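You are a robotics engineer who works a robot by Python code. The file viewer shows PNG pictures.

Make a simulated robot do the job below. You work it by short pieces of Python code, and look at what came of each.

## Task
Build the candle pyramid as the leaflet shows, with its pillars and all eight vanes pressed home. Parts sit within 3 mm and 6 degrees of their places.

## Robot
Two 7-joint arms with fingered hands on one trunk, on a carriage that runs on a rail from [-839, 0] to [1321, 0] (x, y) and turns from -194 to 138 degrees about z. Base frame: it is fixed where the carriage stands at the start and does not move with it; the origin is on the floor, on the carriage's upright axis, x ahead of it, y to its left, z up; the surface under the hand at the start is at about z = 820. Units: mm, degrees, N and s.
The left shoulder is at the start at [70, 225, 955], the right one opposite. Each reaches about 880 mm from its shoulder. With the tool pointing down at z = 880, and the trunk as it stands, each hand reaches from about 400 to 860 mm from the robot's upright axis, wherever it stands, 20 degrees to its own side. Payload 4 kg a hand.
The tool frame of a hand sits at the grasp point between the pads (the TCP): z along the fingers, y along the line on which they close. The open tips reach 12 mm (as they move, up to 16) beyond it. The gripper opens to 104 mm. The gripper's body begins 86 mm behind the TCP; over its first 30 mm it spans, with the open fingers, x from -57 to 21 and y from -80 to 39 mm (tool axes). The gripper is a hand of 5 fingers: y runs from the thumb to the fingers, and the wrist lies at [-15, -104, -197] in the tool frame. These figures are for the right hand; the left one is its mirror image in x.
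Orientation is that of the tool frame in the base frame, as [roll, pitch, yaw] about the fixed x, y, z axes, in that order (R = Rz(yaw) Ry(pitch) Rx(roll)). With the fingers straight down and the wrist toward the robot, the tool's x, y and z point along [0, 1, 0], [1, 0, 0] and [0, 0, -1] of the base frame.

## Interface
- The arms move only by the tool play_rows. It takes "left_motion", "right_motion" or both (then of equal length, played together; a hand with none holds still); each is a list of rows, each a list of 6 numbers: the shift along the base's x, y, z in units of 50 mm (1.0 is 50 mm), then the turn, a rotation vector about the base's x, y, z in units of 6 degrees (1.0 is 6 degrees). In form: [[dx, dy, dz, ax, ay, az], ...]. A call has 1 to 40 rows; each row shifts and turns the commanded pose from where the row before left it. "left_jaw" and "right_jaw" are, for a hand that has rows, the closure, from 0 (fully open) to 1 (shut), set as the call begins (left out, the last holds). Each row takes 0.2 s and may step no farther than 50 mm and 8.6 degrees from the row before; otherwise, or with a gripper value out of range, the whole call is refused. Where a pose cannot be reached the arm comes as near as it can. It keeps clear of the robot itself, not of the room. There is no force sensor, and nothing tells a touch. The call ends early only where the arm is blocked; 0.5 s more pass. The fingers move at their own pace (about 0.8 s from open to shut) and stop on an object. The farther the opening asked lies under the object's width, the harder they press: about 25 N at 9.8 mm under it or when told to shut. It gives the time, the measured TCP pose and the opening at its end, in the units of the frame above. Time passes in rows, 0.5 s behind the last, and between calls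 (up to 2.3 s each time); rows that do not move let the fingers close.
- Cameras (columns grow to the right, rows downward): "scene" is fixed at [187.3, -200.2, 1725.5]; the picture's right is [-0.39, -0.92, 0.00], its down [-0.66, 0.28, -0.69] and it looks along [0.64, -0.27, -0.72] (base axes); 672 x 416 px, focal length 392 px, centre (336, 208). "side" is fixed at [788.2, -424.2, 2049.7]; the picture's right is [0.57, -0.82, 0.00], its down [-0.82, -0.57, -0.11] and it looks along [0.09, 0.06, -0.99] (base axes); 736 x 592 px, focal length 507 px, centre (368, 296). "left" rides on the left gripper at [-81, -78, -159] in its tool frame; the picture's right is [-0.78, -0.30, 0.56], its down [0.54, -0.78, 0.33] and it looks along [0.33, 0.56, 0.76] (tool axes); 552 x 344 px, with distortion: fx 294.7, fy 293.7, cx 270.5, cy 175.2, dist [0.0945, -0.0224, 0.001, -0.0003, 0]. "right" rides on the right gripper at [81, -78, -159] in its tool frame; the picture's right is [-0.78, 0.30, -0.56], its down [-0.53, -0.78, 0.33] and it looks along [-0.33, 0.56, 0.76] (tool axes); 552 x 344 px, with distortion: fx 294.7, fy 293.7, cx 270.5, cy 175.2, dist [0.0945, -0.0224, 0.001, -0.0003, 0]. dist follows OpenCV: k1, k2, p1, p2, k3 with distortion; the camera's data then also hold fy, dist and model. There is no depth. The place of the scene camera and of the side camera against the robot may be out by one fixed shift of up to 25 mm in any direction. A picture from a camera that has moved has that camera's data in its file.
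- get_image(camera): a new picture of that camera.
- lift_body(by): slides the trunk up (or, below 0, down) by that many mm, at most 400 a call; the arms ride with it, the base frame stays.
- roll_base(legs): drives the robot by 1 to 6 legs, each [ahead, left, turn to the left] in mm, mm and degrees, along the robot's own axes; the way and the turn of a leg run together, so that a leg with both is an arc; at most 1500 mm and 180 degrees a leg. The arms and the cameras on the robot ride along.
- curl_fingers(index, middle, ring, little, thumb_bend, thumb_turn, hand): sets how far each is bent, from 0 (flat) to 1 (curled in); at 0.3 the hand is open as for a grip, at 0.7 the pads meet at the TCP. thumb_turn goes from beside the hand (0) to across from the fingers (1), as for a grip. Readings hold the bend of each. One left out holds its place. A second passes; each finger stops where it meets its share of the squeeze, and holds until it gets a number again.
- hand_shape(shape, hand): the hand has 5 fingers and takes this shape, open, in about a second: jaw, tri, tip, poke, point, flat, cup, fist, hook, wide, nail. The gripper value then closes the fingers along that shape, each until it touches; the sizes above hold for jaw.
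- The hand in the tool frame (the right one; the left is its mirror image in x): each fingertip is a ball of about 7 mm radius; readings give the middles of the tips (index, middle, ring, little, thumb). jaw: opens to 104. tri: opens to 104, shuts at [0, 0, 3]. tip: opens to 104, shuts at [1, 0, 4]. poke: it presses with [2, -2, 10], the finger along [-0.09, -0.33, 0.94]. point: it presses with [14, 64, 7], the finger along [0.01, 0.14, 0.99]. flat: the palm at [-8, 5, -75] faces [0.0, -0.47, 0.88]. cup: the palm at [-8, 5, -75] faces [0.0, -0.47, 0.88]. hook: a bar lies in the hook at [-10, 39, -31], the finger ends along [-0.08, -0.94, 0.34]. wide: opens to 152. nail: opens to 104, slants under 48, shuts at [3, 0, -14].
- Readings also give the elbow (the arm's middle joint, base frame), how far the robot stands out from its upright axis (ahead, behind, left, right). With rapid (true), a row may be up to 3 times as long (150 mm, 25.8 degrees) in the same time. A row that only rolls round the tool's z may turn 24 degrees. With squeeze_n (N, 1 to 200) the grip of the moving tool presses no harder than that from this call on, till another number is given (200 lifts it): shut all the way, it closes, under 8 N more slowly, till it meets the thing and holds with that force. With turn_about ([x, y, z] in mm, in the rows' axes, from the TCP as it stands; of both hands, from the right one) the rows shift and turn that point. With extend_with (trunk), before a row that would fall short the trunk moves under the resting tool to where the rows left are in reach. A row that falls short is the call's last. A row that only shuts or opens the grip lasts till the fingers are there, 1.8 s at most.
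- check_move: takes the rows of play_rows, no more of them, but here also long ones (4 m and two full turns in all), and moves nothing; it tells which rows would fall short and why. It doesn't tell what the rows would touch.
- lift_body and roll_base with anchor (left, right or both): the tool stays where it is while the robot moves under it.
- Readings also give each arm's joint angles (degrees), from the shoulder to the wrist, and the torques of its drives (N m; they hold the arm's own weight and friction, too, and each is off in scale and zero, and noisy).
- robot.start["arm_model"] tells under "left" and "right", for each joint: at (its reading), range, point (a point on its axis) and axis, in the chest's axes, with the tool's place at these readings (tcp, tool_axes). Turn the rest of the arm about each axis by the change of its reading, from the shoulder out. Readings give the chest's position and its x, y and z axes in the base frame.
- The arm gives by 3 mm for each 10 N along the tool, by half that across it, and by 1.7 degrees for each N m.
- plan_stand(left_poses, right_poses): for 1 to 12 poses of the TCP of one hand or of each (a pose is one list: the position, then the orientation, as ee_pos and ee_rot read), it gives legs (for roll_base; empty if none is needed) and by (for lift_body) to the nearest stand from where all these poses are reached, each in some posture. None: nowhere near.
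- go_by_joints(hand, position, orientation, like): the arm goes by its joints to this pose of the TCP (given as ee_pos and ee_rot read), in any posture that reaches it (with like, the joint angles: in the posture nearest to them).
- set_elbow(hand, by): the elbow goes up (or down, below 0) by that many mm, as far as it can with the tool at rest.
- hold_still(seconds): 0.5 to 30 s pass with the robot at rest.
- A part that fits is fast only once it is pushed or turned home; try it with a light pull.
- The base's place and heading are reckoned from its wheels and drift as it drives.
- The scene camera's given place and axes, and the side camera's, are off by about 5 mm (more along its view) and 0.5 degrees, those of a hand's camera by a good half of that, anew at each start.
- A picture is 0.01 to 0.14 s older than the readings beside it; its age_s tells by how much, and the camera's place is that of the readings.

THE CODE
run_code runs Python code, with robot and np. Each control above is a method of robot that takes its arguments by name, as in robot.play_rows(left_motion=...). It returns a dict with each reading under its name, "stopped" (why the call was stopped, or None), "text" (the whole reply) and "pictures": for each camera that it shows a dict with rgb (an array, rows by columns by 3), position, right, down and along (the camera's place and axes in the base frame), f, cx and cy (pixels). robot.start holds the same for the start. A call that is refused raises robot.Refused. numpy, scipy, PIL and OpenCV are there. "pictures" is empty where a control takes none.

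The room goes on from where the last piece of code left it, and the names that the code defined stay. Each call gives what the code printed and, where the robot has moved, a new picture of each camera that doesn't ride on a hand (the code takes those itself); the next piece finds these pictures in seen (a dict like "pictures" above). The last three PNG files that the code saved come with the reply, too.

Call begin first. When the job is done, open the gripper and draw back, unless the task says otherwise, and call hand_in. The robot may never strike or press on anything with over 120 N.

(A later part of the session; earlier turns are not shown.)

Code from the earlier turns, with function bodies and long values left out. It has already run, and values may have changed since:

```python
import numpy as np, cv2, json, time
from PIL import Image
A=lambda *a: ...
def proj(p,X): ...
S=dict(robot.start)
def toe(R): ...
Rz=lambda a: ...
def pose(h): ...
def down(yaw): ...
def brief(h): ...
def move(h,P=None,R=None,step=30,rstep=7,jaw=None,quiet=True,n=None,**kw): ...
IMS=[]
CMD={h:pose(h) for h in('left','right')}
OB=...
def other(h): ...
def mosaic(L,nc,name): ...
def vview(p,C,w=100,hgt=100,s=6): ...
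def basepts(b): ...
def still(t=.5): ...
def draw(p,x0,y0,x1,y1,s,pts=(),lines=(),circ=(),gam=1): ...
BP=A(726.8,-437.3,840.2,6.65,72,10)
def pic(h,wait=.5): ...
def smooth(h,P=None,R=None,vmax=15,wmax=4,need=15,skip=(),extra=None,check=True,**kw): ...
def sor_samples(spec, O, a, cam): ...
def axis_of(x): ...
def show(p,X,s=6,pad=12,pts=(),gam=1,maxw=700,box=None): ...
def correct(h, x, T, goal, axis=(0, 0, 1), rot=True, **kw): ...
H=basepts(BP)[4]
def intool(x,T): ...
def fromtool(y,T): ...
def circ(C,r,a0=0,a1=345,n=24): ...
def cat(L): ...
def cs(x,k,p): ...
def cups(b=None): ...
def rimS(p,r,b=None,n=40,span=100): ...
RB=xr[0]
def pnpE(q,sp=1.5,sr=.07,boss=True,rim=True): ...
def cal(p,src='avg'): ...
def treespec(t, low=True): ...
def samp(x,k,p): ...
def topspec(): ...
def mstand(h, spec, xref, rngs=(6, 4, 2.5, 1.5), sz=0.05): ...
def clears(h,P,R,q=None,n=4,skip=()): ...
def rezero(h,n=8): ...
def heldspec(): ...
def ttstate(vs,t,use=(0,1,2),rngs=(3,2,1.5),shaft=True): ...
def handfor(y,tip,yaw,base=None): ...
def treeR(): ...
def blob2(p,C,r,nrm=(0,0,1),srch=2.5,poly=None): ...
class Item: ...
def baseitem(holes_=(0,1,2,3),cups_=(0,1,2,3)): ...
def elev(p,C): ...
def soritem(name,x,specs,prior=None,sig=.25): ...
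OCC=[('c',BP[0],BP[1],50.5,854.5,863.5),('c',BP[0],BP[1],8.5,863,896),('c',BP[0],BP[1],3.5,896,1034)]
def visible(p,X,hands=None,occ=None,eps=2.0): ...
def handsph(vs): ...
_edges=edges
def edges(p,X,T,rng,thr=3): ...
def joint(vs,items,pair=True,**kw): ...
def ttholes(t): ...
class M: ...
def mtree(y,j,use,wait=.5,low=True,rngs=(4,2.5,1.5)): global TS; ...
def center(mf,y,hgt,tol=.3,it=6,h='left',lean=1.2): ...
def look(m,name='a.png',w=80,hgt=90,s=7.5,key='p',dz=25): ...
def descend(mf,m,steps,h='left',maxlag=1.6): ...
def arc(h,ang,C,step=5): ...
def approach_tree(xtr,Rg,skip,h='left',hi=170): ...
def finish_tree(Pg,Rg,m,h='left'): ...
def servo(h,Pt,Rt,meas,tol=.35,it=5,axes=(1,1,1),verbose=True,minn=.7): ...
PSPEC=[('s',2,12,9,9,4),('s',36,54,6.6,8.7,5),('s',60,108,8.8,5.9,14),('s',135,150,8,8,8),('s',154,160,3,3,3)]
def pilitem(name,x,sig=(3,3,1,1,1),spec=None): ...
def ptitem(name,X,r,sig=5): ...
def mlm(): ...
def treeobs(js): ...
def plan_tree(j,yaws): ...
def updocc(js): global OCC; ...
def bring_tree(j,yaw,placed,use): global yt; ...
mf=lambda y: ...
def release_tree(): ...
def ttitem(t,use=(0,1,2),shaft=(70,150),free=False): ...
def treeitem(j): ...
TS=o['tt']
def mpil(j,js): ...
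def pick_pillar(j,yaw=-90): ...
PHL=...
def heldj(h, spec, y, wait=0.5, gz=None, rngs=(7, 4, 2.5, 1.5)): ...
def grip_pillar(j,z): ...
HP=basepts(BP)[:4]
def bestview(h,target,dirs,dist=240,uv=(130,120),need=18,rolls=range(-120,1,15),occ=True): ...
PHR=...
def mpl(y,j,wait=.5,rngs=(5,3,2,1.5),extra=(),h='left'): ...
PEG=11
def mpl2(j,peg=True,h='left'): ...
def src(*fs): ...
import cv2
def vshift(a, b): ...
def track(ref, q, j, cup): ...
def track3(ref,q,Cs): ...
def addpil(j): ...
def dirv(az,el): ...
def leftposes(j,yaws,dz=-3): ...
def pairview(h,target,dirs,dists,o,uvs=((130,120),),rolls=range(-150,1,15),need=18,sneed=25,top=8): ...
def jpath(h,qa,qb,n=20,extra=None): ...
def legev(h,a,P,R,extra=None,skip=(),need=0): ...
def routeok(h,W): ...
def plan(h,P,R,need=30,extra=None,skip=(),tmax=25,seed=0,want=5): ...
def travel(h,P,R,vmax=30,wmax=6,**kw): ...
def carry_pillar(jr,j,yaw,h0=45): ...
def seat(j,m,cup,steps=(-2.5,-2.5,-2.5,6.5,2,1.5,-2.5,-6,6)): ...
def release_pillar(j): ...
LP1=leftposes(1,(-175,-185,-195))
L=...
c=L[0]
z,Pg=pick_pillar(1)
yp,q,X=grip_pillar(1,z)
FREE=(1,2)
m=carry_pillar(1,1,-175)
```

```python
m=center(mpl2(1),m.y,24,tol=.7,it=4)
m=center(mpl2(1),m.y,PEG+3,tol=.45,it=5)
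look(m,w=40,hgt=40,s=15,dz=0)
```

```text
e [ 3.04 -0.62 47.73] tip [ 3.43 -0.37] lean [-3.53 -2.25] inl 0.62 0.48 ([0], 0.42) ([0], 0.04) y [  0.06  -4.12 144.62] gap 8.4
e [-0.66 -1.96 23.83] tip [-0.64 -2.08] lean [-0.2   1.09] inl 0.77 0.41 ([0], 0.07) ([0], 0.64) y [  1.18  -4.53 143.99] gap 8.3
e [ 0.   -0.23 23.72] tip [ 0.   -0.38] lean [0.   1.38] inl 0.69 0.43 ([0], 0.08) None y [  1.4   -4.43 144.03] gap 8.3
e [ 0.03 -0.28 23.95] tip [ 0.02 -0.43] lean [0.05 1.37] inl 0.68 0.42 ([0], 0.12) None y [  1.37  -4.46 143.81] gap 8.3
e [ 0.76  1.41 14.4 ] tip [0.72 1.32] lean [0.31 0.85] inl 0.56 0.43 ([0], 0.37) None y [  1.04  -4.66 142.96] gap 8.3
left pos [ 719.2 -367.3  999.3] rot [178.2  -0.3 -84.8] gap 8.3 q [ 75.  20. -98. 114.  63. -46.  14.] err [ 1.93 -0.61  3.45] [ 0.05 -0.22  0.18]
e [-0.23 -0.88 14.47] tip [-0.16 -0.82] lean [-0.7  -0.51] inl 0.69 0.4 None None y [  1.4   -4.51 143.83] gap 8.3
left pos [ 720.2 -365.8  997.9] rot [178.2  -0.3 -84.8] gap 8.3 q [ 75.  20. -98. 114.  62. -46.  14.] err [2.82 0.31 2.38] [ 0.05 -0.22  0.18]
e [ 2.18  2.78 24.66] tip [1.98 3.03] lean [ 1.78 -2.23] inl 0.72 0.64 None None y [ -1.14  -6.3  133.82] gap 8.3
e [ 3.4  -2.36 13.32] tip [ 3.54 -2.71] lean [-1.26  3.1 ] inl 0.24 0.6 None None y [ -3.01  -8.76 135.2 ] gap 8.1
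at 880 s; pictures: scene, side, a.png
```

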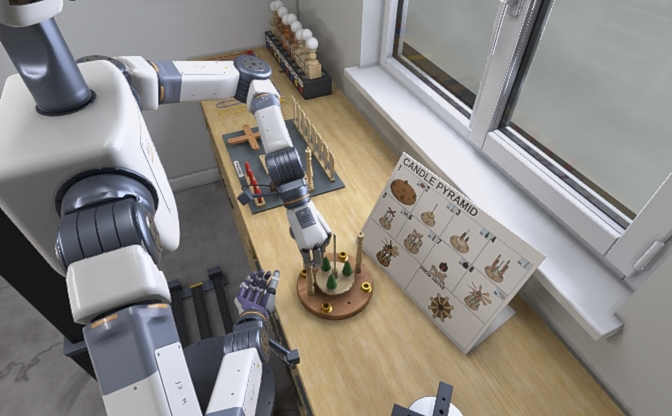

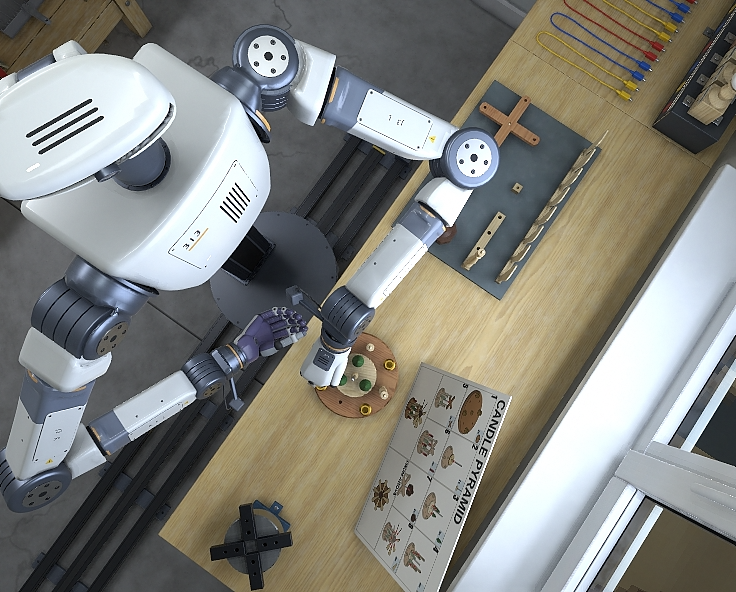

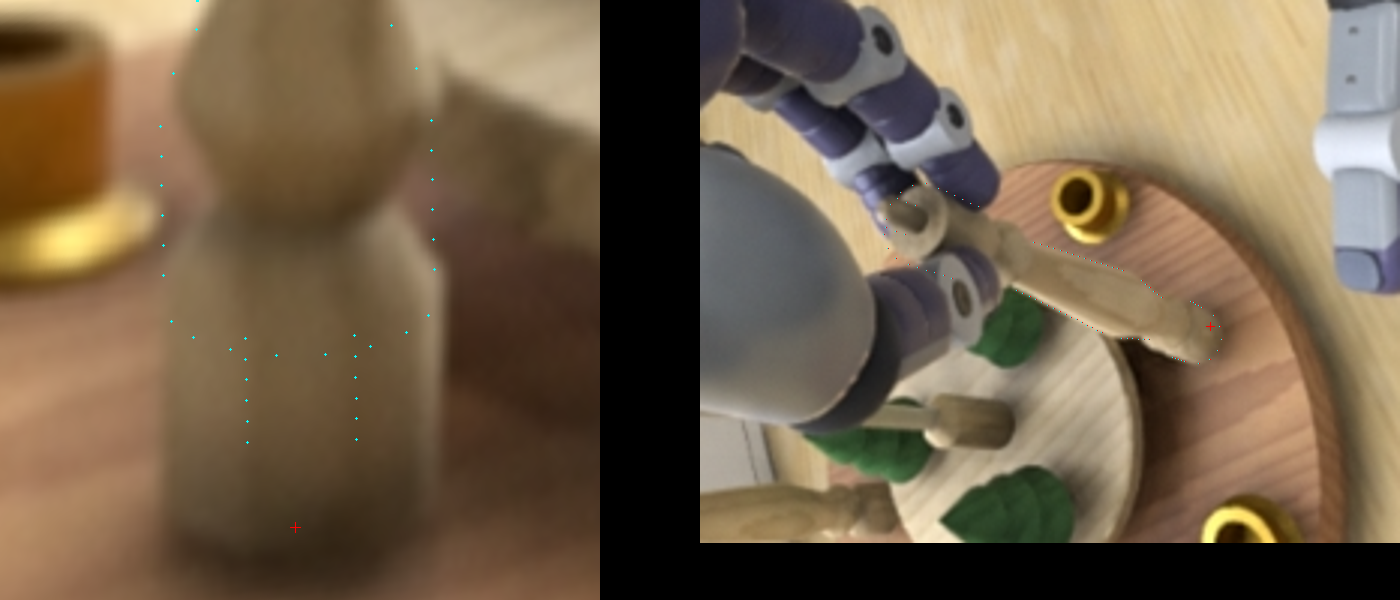

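```python
def center(mf,y,hgt,tol=.3,it=6,h='left',lean=1.2,guard=2.2):
    y0=A(y).copy()
    for k in range(it):
        m=mf(y);e=m.e-A(0,0,hgt)
        if abs(m.y[2]-y0[2])>guard: print('GUARD: fit jumped',m.y[:3],y0[:3]);m.bad=True;m.y=A(y);return m
        y=m.y
        if (np.linalg.norm(e[:2])<tol and abs(e[2])<.9 and np.linalg.norm(m.x[3:5])<lean*1.5) or k==it-1:break
        g=1 if np.linalg.norm(e)>1.5 else .7
        correct(h,m.x,m.T,m.x[:3]-g*e,rot=np.linalg.norm(m.x[3:5])>lean,vmax=4)
    m.bad=False;return m
print(CMD['left'][0],toe(CMD['left'][1]),brief('left'),S['left_joint torques'])
y=np.r_[-1,-6,144,0,0,-1.]
m=mpl2(1,False)(y);print(m.vs[0]['dx'],m.vs[0]['js'],m.vs[1]['dx'],m.vs[1]['js'])
look(m,w=70,hgt=130,s=6,dz=50)
```

```text
[ 713.01 -366.16  984.95] [178.88  -1.69 -85.  ] left pos [ 714.2 -366.5  986.9] rot [178.6  -1.5 -84.9] gap 8.1 q [ 74.  19. -99. 113.  59. -46.  15.] [15.46, -0.7, 5.49, 1.62, -0.33, 0.72, -0.02]
e [-0.22 -0.2   3.4 ] tip [-0.13 -0.54] lean [-0.8   3.11] inl 0.3 0.53 None None y [ -1.1   -7.4  144.21] gap 8.1
[ 0.25  1.06 -0.31  0.   -0.    0.  ] ([], [0]) [-0.  0. -0.  0.  0.  0.] ([], [])
at 881 s; pictures: scene, side, a.png
```

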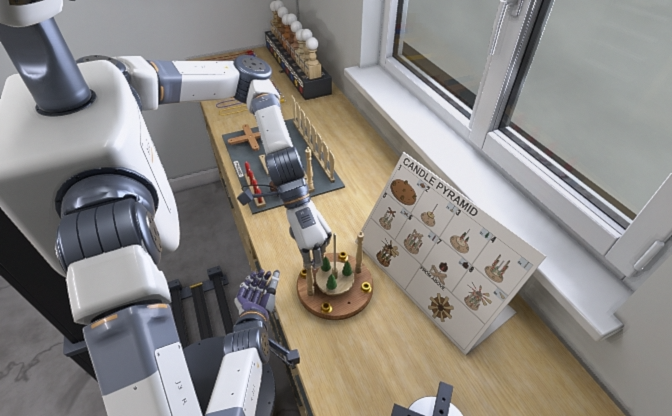

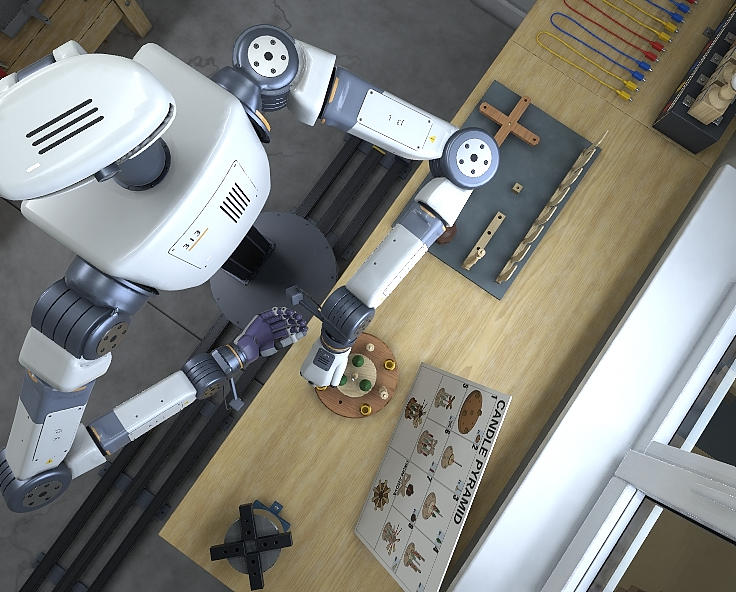

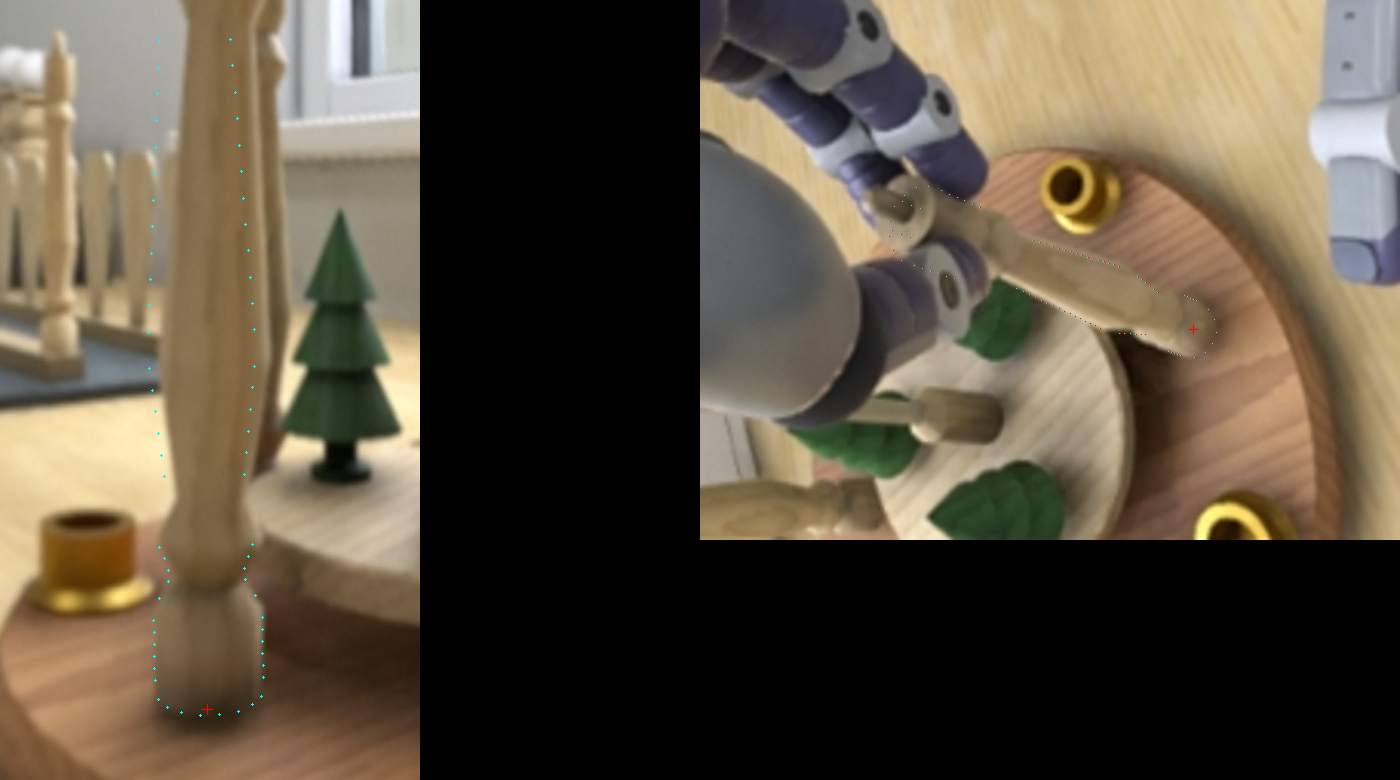

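```python
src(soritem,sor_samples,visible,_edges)
from scipy.ndimage import map_coordinates
def edgescore(z,X,T,f=None):
    f=cv2.GaussianBlur(np.asarray(z['rgb']).astype(np.float32),(0,0),.7) if f is None else f
    uv=proj(z,X);t=proj(z,X+T*.5)-uv;t/=np.linalg.norm(t,axis=1)[:,None]+1e-9;n=np.c_[-t[:,1],t[:,0]]
    a=uv+n;b=uv-n;ok=(uv[:,0]>2)&(uv[:,0]<549)&(uv[:,1]>2)&(uv[:,1]<341)
    g=np.sqrt(sum((map_coordinates(f[...,c],[a[:,1],a[:,0]],order=1)-map_coordinates(f[...,c],[b[:,1],b[:,0]],order=1))**2 for c in range(3)))
    return np.minimum(g,70)*ok
def coarse(q,rng=7,zr=(0,)):
    q=cal(q);P,R=q['T'];f=cv2.GaussianBlur(np.asarray(q['rgb']).astype(np.float32),(0,0),.7)
    X,T=cat([circ(c,6.96,0,340,18) for c in cups()]+[rimS(q,RB)]);vis=visible(q,X,handsph([q])[0]);X=X[vis>0];T=T[vis>0];out=[]
    for dz in zr:
        for dx in np.arange(-rng,rng+.1,.7):
            for dy in np.arange(-rng,rng+.1,.7): out.append((edgescore(q,X-A(dx,dy,dz),T,f).mean(),dx,dy,dz))
    out.sort(reverse=True);return A(out[0][1:]),out[0][0],np.median([o[0] for o in out])
for v in m.vs: print(v['cam'],coarse(v,zr=(-2,0,2)))
for i in sorted(IMS)[-24:]:
    if IMS[i]['cam']=='left': print(i,coarse(IMS[i]),cal(IMS[i])['T'][0].round(1))
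```

```text
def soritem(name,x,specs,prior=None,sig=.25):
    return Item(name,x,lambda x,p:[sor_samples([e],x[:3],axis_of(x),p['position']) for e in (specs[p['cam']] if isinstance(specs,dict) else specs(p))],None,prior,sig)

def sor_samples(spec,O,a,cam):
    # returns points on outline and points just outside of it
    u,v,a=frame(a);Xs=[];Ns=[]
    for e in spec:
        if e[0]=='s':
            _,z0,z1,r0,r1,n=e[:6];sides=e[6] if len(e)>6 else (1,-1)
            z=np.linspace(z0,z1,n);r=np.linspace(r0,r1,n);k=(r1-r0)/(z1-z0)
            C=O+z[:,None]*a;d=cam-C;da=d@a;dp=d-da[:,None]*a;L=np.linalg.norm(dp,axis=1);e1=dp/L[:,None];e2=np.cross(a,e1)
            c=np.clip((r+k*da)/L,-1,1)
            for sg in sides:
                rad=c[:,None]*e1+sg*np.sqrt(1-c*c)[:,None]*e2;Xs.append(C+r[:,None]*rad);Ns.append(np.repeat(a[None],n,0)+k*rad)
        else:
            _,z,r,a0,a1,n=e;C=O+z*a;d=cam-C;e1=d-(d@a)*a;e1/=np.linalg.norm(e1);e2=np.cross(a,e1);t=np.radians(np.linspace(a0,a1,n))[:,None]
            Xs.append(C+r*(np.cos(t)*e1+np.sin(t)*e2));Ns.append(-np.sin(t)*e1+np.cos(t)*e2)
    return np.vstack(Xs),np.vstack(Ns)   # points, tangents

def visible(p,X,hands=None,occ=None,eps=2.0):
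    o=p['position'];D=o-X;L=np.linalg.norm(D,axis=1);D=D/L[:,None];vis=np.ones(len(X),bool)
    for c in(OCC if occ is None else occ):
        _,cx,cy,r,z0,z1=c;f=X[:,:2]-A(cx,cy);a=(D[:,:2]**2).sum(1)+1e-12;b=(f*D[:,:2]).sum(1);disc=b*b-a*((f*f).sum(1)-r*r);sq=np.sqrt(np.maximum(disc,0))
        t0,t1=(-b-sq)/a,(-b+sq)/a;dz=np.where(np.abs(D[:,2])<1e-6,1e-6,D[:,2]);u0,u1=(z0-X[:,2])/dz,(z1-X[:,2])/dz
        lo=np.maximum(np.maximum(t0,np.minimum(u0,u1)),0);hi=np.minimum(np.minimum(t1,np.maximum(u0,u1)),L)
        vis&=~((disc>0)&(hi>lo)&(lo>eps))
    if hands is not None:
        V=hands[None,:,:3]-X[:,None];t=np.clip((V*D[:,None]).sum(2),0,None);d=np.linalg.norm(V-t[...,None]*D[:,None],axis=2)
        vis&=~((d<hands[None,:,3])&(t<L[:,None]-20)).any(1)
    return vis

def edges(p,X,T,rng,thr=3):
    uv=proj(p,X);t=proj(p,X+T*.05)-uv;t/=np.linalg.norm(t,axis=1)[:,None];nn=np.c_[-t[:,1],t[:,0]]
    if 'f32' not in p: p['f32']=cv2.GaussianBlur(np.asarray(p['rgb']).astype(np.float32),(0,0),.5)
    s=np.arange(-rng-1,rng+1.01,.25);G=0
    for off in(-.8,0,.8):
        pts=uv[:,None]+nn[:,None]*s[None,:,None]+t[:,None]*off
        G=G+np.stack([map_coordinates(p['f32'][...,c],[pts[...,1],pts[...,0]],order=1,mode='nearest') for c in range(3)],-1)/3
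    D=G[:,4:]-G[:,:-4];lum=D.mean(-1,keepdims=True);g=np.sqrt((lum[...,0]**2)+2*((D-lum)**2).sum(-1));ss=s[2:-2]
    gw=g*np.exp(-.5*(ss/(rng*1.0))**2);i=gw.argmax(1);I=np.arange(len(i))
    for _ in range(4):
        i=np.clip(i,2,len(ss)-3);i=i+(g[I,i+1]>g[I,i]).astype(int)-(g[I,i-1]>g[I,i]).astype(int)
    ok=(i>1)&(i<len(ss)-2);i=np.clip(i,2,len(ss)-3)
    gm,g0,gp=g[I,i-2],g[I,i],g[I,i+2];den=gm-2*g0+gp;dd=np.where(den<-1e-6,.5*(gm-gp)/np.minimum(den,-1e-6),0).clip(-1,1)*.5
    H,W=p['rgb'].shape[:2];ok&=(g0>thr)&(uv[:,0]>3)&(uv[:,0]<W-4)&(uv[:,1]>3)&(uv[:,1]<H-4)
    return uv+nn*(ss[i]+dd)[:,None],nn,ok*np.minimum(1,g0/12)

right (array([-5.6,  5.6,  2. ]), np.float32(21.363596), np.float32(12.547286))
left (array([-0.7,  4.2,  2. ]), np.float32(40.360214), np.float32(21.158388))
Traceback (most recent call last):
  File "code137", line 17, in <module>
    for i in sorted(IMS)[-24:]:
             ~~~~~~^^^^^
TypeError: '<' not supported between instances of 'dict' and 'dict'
at 881 s; pictures: none, as the robot has not moved
```

```python
print({k:OB[k] for k in('base','cup0','tt','sleeve','shaft','trees','treetops','P0')},H,BP)
def setbase(b):
    global BP,HP,H,OCC,TS
    b=A(b).astype(float);Q=Rz(b[3]-BP[3])[:2,:2];c0=BP[:2].copy();f=lambda p:b[:2]+Q@(A(p[:2])-c0)
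    for k,o in list(OB.items()):
        if o[0]=='c' and np.linalg.norm(A(o[1:3])-c0)<100: OB[k]=('c',*f(o[1:3]),*o[3:])
    OCC=[('c',*f(o[1:3]),*o[3:]) for o in OCC]
    TS=A(TS).copy();TS[:2]=b[:2];BP=b;HP=basepts(BP)[:4];H=basepts(BP)[4]
PLACED=[0,3]
def basefree(holes_=(),pil=True):
    def B(x): b=BP.copy();b[[0,1,3]]=x;return b
    def G(x,p):
        b=B(x);g=[circ(c,6.96,0,340,18) for c in cups(b)]+[rimS(p,RB,b)]
        if pil:
            for j in PLACED: g+=[sor_samples([e],basepts(b)[j],A(0,0,1.),p['position']) for e in PSPEC[:3]]
        return g
    x0=BP[[0,1,3]].copy()
    return Item('base',x0,G,lambda x:[(basepts(B(x))[j],3.85,(0,0,1)) for j in holes_],lambda x:(x-x0)/A(8,8,3),sig=.35,gate=.55)
b=BP.copy();b[:2]-=A(0.7,3.3);setbase(b)
vs=[pic(c,0) for c in('right','left')]
vs,o=joint(vs,[basefree()],rngs=(4,2.5,1.5),sp=1.)
print(o['base'],o['D'],o['inl'])
mosaic([show(vs[k],o['X'][k]['base'],pad=20) for k in(0,1)],2,'a.png')
```

```text
{'base': ('c', np.float64(726.8), np.float64(-437.3), 101, 841), 'cup0': ('c', np.float64(778.2984823102154), np.float64(-372.2084773588417), 14, 857), 'tt': ('c', np.float64(726.8), np.float64(-437.3), 51, 864), 'sleeve': ('c', np.float64(726.8), np.float64(-437.3), 9, 900), 'shaft': ('c', np.float64(726.8), np.float64(-437.3), 4, 1034), 'trees': ('c', np.float64(726.8), np.float64(-437.3), 48, 893), 'treetops': ('c', np.float64(726.8), np.float64(-437.3), 42, 926), 'P0': ('c', np.float64(798.3155901761162), np.float64(-428.96211287184894), 10.5, 993)} [ 726.8 -437.3  850.2] [ 726.8  -437.3   840.2     6.65   72.     10.  ]
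[ 727.14 -440.54    6.39] [[ 0.65  0.45  0.18  0.    0.    0.01]
 [-0.69 -0.45 -0.17 -0.   -0.02 -0.  ]] {'r.base': 0.07, 'l.base': 0.31}
at 881 s; pictures: a.png
```

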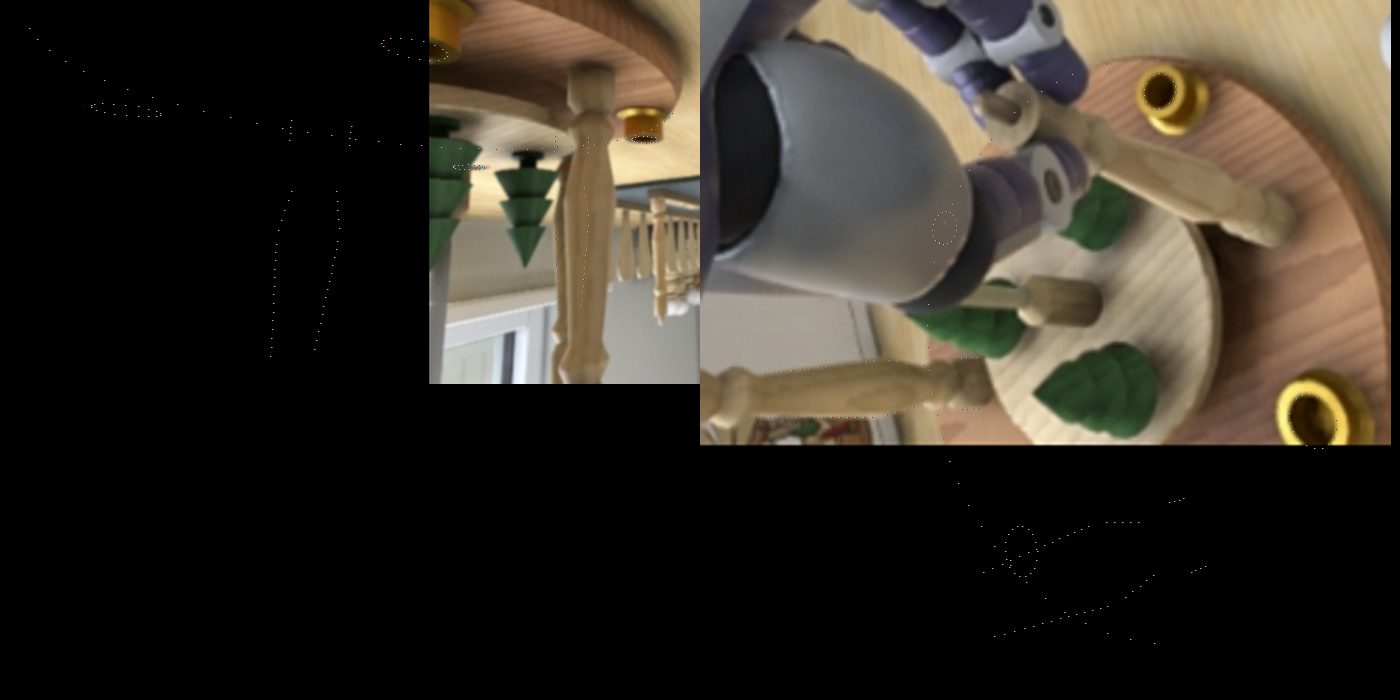

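```python
b=BP.copy();b[[0,1,3]]=o['base'];setbase(b)
def mpl(y,j,wait=.5,rngs=(5,3,2,1.5),extra=(),h='left'):
    still(wait);vs=[pnpE(pic(c,0)) for c in('right','left')];k=1 if h=='left' else 0;T=vs[k]['T'];x0=fromtool(y,T)
    sp={other(h):PHR+list(extra),h:PHL}
    def pr(x):
        v=intool(x,T);hd=v[:3]+v[3:]*(v[2]-3);return np.r_[(hd[:2]-A(0,-1.2))/1.2,(v[2]-y[2])/1.2]
    bi=basefree(holes_=FREE);x00=bi.x.copy();bi.prior=lambda x:(x-x00)/A(.01,.01,.01)
    vs,o=joint(vs,[bi,soritem('p',x0,sp,pr)],rngs=rngs)
    m=M();m.x=o['p'];m.goal=HP[j];m.vs=vs;m.T=vs[k]['T'];m.y=intool(m.x,m.T);m.o=o;m.e=m.x[:3]-m.goal
    m.tip=m.e-PEG*axis_of(m.x)
    print('e',m.e,'tip',m.tip[:2],'lean',m.x[3:],'inl',o['inl']['r.p'],o['inl']['l.p'],o['inl']['r.base'],o['inl']['l.base'],'D',o['D'][:,:3].round(1).tolist(),'y',m.y[:3],'head',(m.y[:3]+m.y[3:]*(m.y[2]-3))[:2],'gap',S[h+'_finger_gap']);return m
FREE=(2,)
P,R=pose('left');ax=(P+R@A(0,-1.2,3)-HP[1]);ax/=np.linalg.norm(ax);print(ax)
y=intool(np.r_[HP[1]+A(0,0,2),100*ax[:2]/ax[2]],(P,R));print(y)
m=mpl2(1,False)(y)
look(m,w=70,hgt=130,s=6,dz=50)
```

```text
[-0.03  0.02  1.  ]
[ -1.12  -7.96 144.58   0.01   0.05  -1.  ]
e [ 0.16 -0.12  2.97] tip [ 0.64 -0.15] lean [-4.43  0.32] inl 0.65 0.48 0.07 0.33 D [[4.0, -0.8, -0.9], [-0.7, -0.6, -0.3]] y [ -1.58  -8.07 143.44] head [1.26 1.27] gap 8.1
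at 881 s; pictures: scene, side, a.png
```

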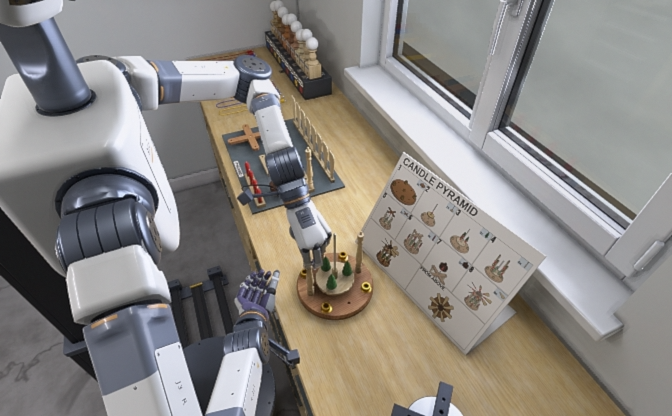

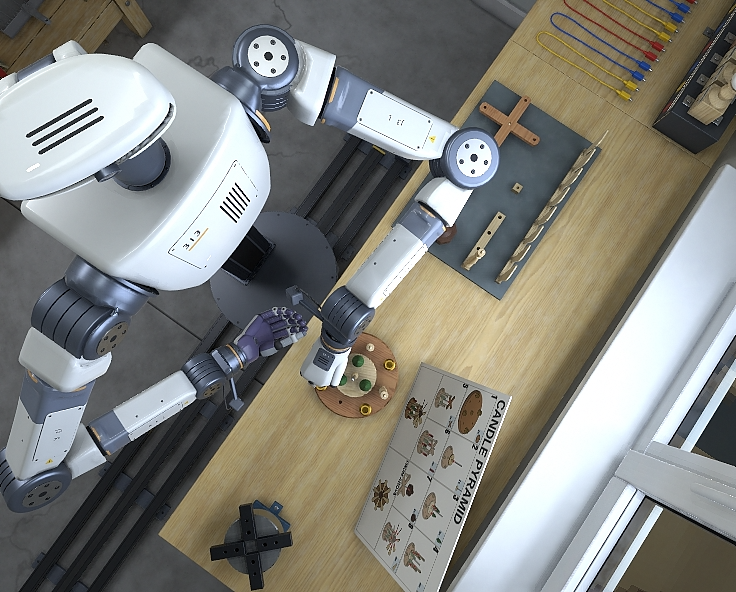

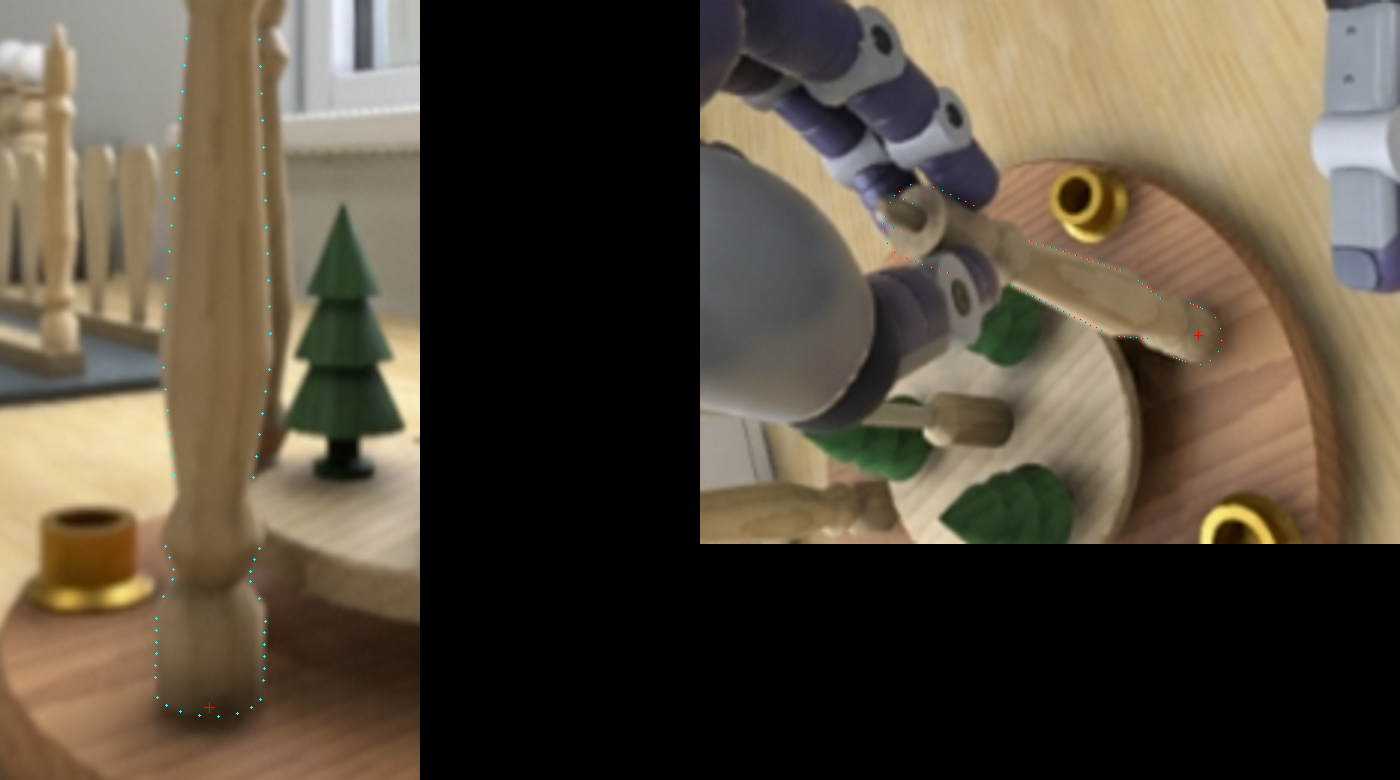

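```python
correct('left',m.x,m.T,m.x[:3],rot=True,vmax=2)
m=mpl2(1,False)(m.y)
if np.linalg.norm(m.x[3:])>1.5:
    move('left',CMD['left'][0]-np.r_[m.x[3:]*1.2,0],CMD['left'][1],n=3);m=mpl2(1,False)(m.y)
m=descend(mpl2(1,False),m,[2])
print(CMD['left'][0],S['left_ee_pos'])
look(m,w=70,hgt=130,s=6,dz=50)
```

```text
e [1.76 2.06 9.13] tip [1.6  1.89] lean [1.45 1.57] inl 0.68 0.49 0.09 0.32 D [[10.0, 0.8, 3.1], [-0.6, -1.0, 0.1]] y [ -2.9   -8.07 137.83] head [-1.63 -1.78] gap 8.1
left pos [ 719.2 -368.3  987.7] rot [176.4  -1.4 -84.8] gap 8.1 q [ 73.  21. -98. 114.  59. -44.  14.] err [1.56 0.2  2.67] [-0.11 -0.05  0.13]
e [1.22 1.28 9.2 ] tip [1.14 1.18] lean [0.65 0.89] inl 0.42 0.59 0.06 0.31 D [[9.7, -2.4, -2.5], [-0.2, -1.0, -0.7]] y [ -4.11  -9.58 137.39] head [-1.97 -2.2 ] gap 8.1
e [1.59 1.91 7.96] tip [1.46 1.77] lean [1.18 1.22] inl 0.38 0.57 0.0 0.3 D [[7.7, -0.2, -2.6], [-0.4, -1.5, -0.2]] y [ -4.62  -9.68 136.79] head [-2.93 -3.23] gap 7.8
   lag 0.76
[ 717.64 -368.5   983.03] [719.6, -366.9, 985.9]
at 886 s; pictures: scene, side, a.png
```

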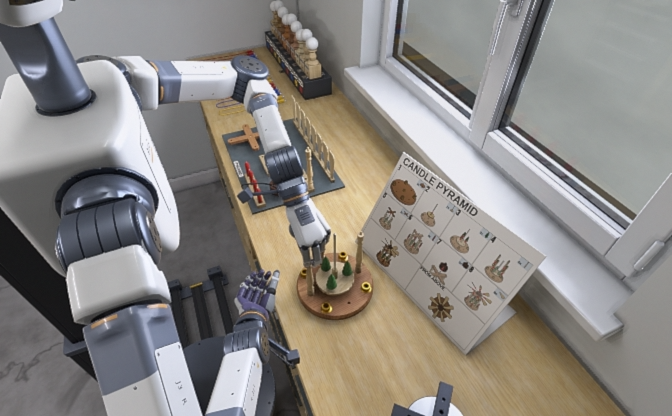

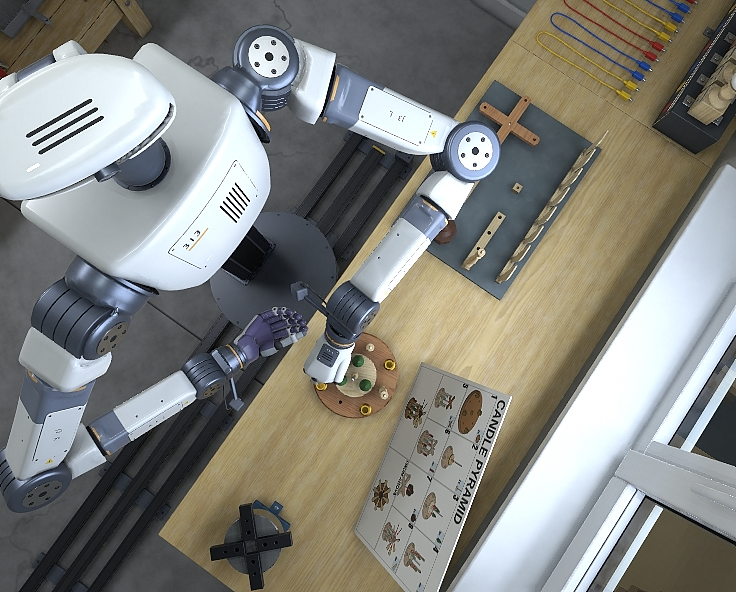

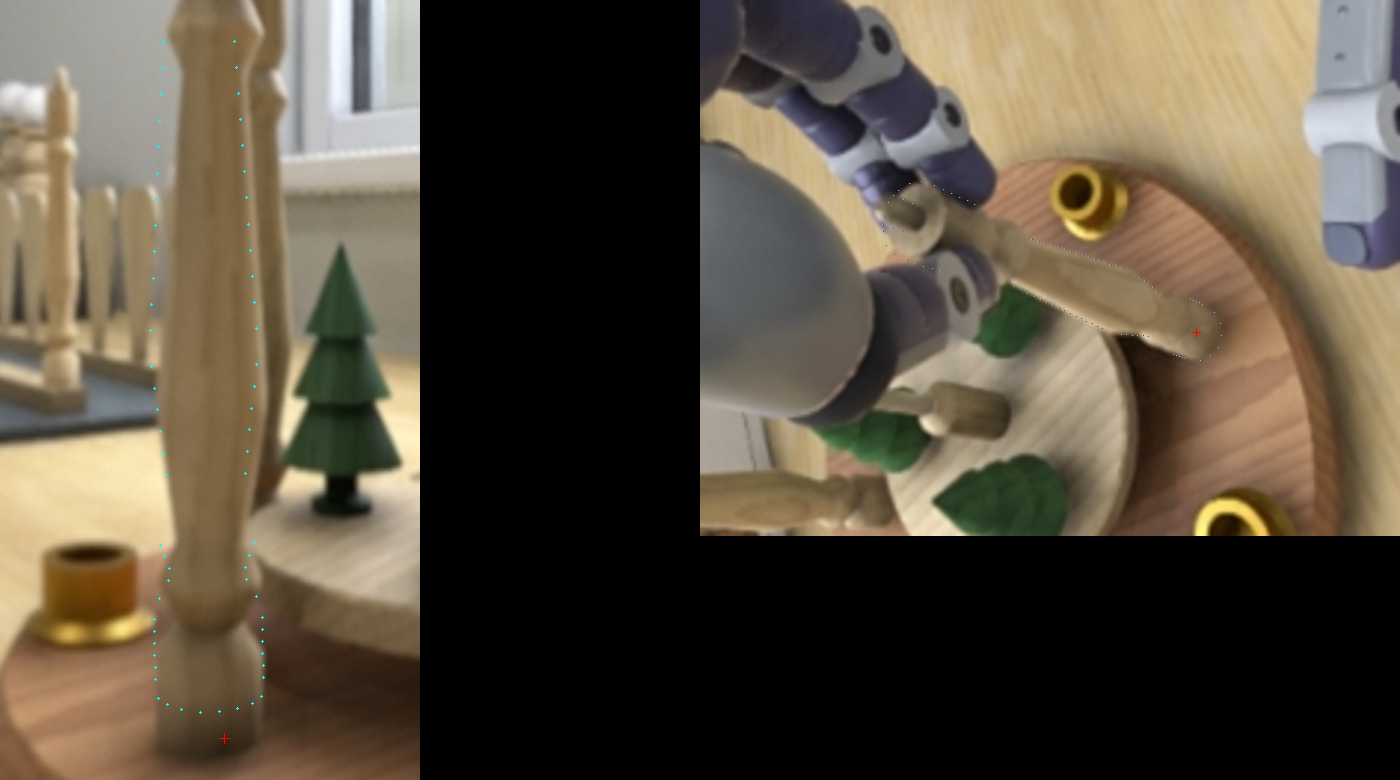

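```python
m.vs[0]=cal(m.vs[0])
print(HP[1],S['left_ee_pos'])
q=seat(1,m,0,steps=(-2.5,-2.5,-2.5,-1.5,6.5,2,1.5,-2.5,-6,6))
mosaic([vview(cal(m.vs[0]),HP[1]+A(0,0,12),50,40,12),vview(q,HP[1]+A(0,0,12),50,40,12)],2,'a.png')
```

```text
[ 719.12 -368.99  840.2 ] [719.6, -366.9, 985.9]
 -2.5 cmd 980.5 z 983.8 gap 7.7 tq 15.79 pillar [ 0.3  -1.02  0.97] cup [ 0.46 -0.13  1.  ] rel up -0.90
 -2.5 cmd 978.0 z 983.3 gap 8.3 tq 14.24 pillar [ 0.55 -1.07  0.96] cup [ 0.77 -0.23  1.  ] rel up -0.84
 -2.5 cmd 975.5 z 983.8 gap 8.9 tq 13.31 pillar [ 0.62 -1.04  0.98] cup [ 0.82 -0.23  1.  ] rel up -0.81
 -1.5 cmd 974.0 z 983.4 gap 9.5 tq 12.07 pillar [ 0.77 -1.27  0.98] cup [ 0.94 -0.4   1.  ] rel up -0.87
  6.5 cmd 980.5 z 984.1 gap 9.3 tq 15.66 pillar [ 0.33 -1.27  0.99] cup [ 0.5  -0.41  1.  ] rel up -0.86
  2.0 cmd 982.5 z 982.8 gap 8.9 tq 16.43 pillar [ 0.01 -1.1   0.99] cup [ 0.19 -0.21  1.  ] rel up -0.89
  1.5 cmd 984.0 z 985.0 gap 9.3 tq 15.91 pillar [0.74 0.54 0.98] cup [0.48 1.13 1.  ] rel up -0.59
 -2.5 cmd 981.5 z 984.5 gap 9.5 tq 16.75 pillar [ 1.17 -1.02  0.97] cup [ 0.99 -0.38  1.  ] rel up -0.64
 -6.0 cmd 975.5 z 981.5 gap 9.9 tq 12.91 pillar [ 1.77 -0.93  0.97] cup [ 1.54 -0.44  1.  ] rel up -0.48
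  6.0 cmd 981.5 z 983.3 gap 9.7 tq 15.9 pillar [ 1.18 -1.2   0.96] cup [ 1.05 -0.57  1.  ] rel up -0.63
at 899 s; pictures: scene, side, a.png
```

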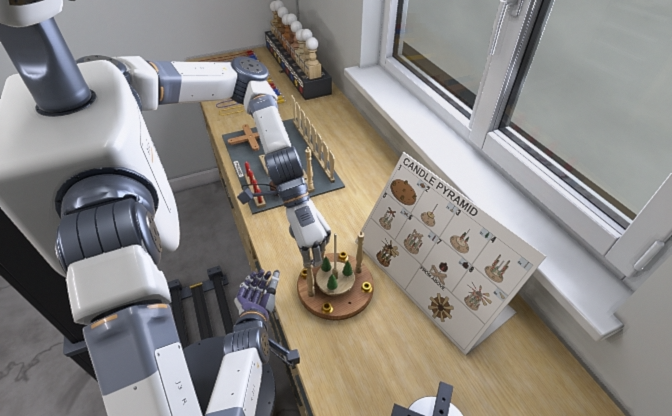

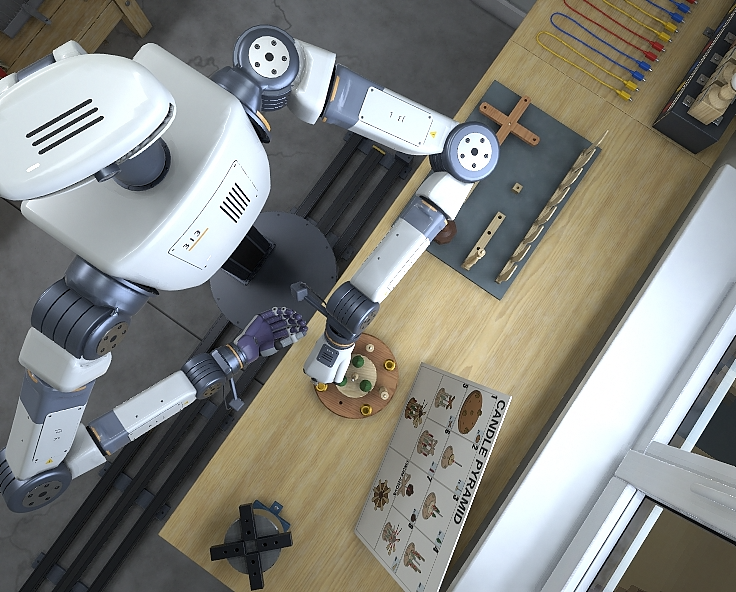

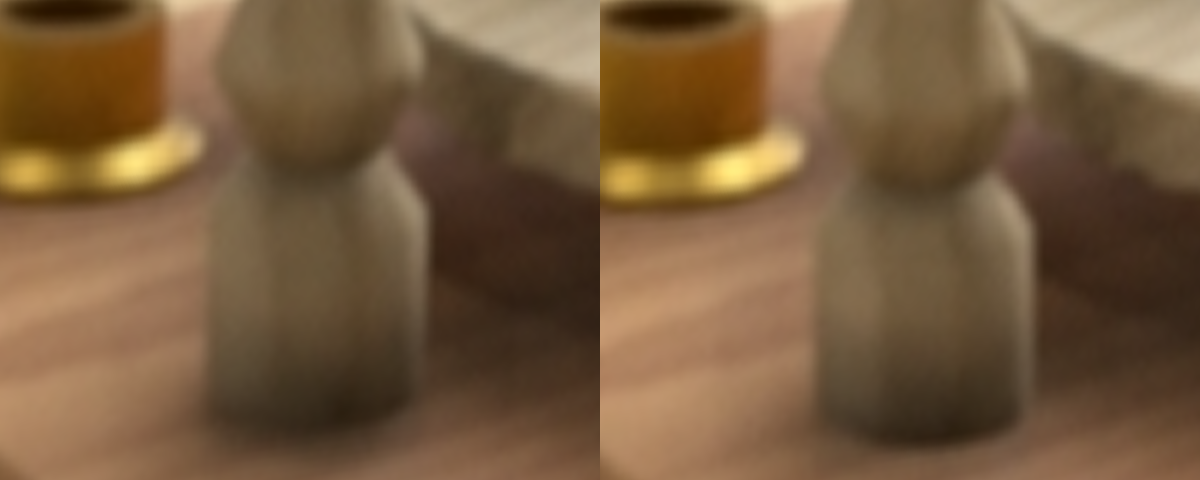

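```python
release_pillar(1);PLACED=[0,1,3]
smooth('left',A(CMD['left'][0][0],CMD['left'][0][1],1130),vmax=20,need=8)
smooth('left',A(1096,-505,1120),down(-90),vmax=40,wmax=5,need=12);print(brief('left'))
yp=np.r_[-1,-2,144.5,0,0,-1.]
LP2=leftposes(2,(-110,-125,-140))
L=pairview('right',HP[2]+A(15,0,20),[(a,e) for a in(165,180,200) for e in(24,)],(250,),LP2[-125],rolls=range(-165,10,15),top=12)
```

```text
left pos [1097.6 -504.4 1123.2] rot [179.9   0.2  -0.2] gap 36.0 q [ 82.  70. -83. 125.  56. -70.  59.]
-110 [ 656. -451.  982.] [ 69.  -1. -97.  96.  32. -80.  83.] 22 [(27.9, 'shaft'), (42.5, 'P3'), (43.7, 'PP3')] cam az 116.0
-125 [ 655. -451.  982.] [ 66.   3. -93.  97.  33. -71.  65.] 26 [(34.9, 'shaft'), (46.9, 'treetops'), (49.0, 'P1')] cam az 101.0
-140 [ 655. -451.  982.] [ 65.   6. -91.  96.  39. -62.  46.] 29 [(33.5, 'shaft'), (45.7, 'treetops'), (50.3, 'P1')] cam az 86.0
43 (165, 24, 250, (130, 120)) m37 roll-165 [ 637. -342.  930.] [ 13.  73. -65. 107. -34.  36. -97.] (np.float64(35.8), 'chuck') 80
49 (165, 24, 250, (130, 120)) m35 roll-150 [ 642. -357.  952.] [ 20.  74. -69. 109. -31.  36. -82.] (np.float64(36.5), 'chuck') 56
76 (200, 24, 250, (130, 120)) m36 roll-150 [ 595. -390.  952.] [ 57.  60. -96.  79. -36.  79. -90.] (np.float64(40.2), 'chuck') 62
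77 (200, 24, 250, (130, 120)) m34 roll-135 [ 609. -405.  969.] [ 58.  60. -96.  80. -34.  81. -73.] (np.float64(39.9), 'chuck') 39
64 (165, 24, 250, (130, 120)) m34 roll-135 [ 645. -378.  969.] [ 27.  75. -74. 110. -27.  38. -67.] (np.float64(37.3), 'chuck') 33
167 (165, 24, 250, (130, 120)) m58 roll-15 [ 575. -528.  906.] [ 49.  59. -89.  74.   1.  49.  37.] (np.float64(19.9), 'chuck') 44
168 (180, 24, 250, (130, 120)) m42 roll-15 [ 599. -550.  906.] [  61.   46. -105.   56.    2.   67.   37.] (np.float64(22.7), 'chuck') 43
168 (200, 24, 250, (130, 120)) m13 roll-15 [ 638. -568.  906.] [  60.   21. -100.   15.  -11.   99.   38.] (np.float64(40.0), 'leaf') 39
at 911 s; pictures: scene, side
```

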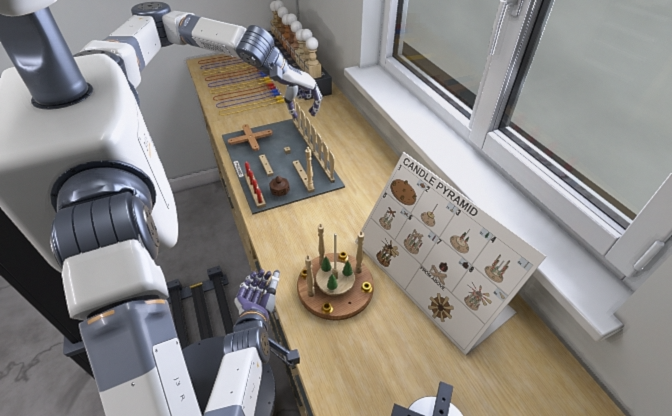

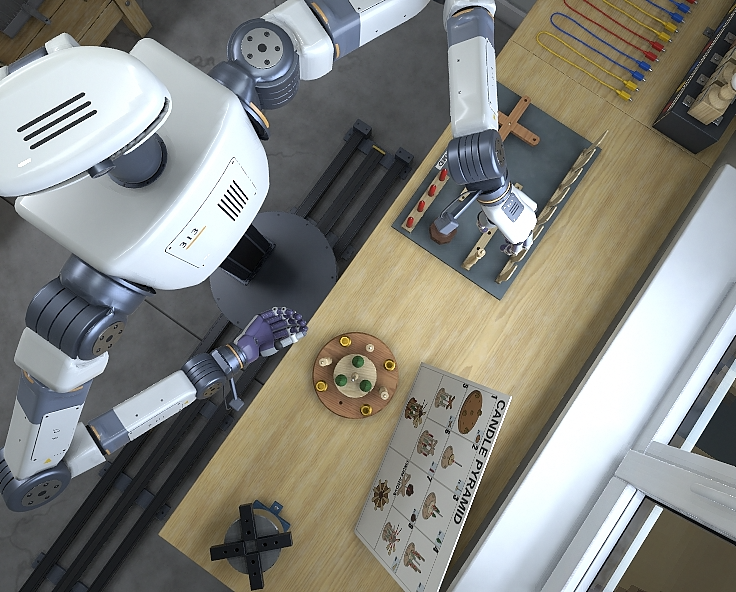

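```python
c=L[0];travel('right',c[4],c[5],need=30)
q=pic('right');print(coarse(q))
vs,o=joint([q],[basefree((2,))],pair=False,rngs=(5,3,2,1.5),sp=.5);print(o['base'],o['inl'],o['D'])
Image.fromarray(draw(vs[0],o['X'][0]['base']) if False else show(vs[0],o['X'][0]['base'],pad=20)).save('b.png')
z,Pg=pick_pillar(0)
print(z['T'][0]-Pg,z['n'])
Image.fromarray(show(z,z['o']['X'][0]['p0'],pad=90)).save('a.png')
```

```text
right pos [ 636.6 -342.8  931. ] rot [ -83.    18.8 -105.4] gap 9.4 q [  44.   75. -100.  108.  -17.   32. -109.] (np.float64(35.8), 'chuck')
(array([1.4, 1.4, 0. ]), np.float32(52.091896), np.float32(25.383144))
[ 725.09 -441.52    6.59] {'r.base': 0.54, 'r.base.b': ([0], 0.02)} [[ 0.01  0.   -0.02  0.13  0.05  0.  ]]
0 [-2.09  0.16  0.    0.16  0.24]
((np.float64(60.9), 'v0'), np.float64(400.1))
servo 0 [-1.79 -0.6   0.81] [ 0.09 -0.24  0.3 ] 0.71
servo 1 [-0.59  0.1   0.44] [ 0.08 -0.24  0.3 ] 0.76
servo 0 [-0.34 -0.17 -1.94] [ 0.11 -0.23  0.27] 0.66
servo 1 [ 0.7  -0.73  0.59] [ 0.08 -0.21  0.3 ] 0.62
servo 2 [-0.52  0.01 -0.5 ] [ 0.1  -0.26  0.25] 0.68
servo 3 [-0.61  0.03 -0.3 ] [ 0.07 -0.28  0.3 ] 0.63
[ 0.61 -0.03  0.3 ] 0.63
at 923 s; pictures: scene, side, b.png, a.png
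```

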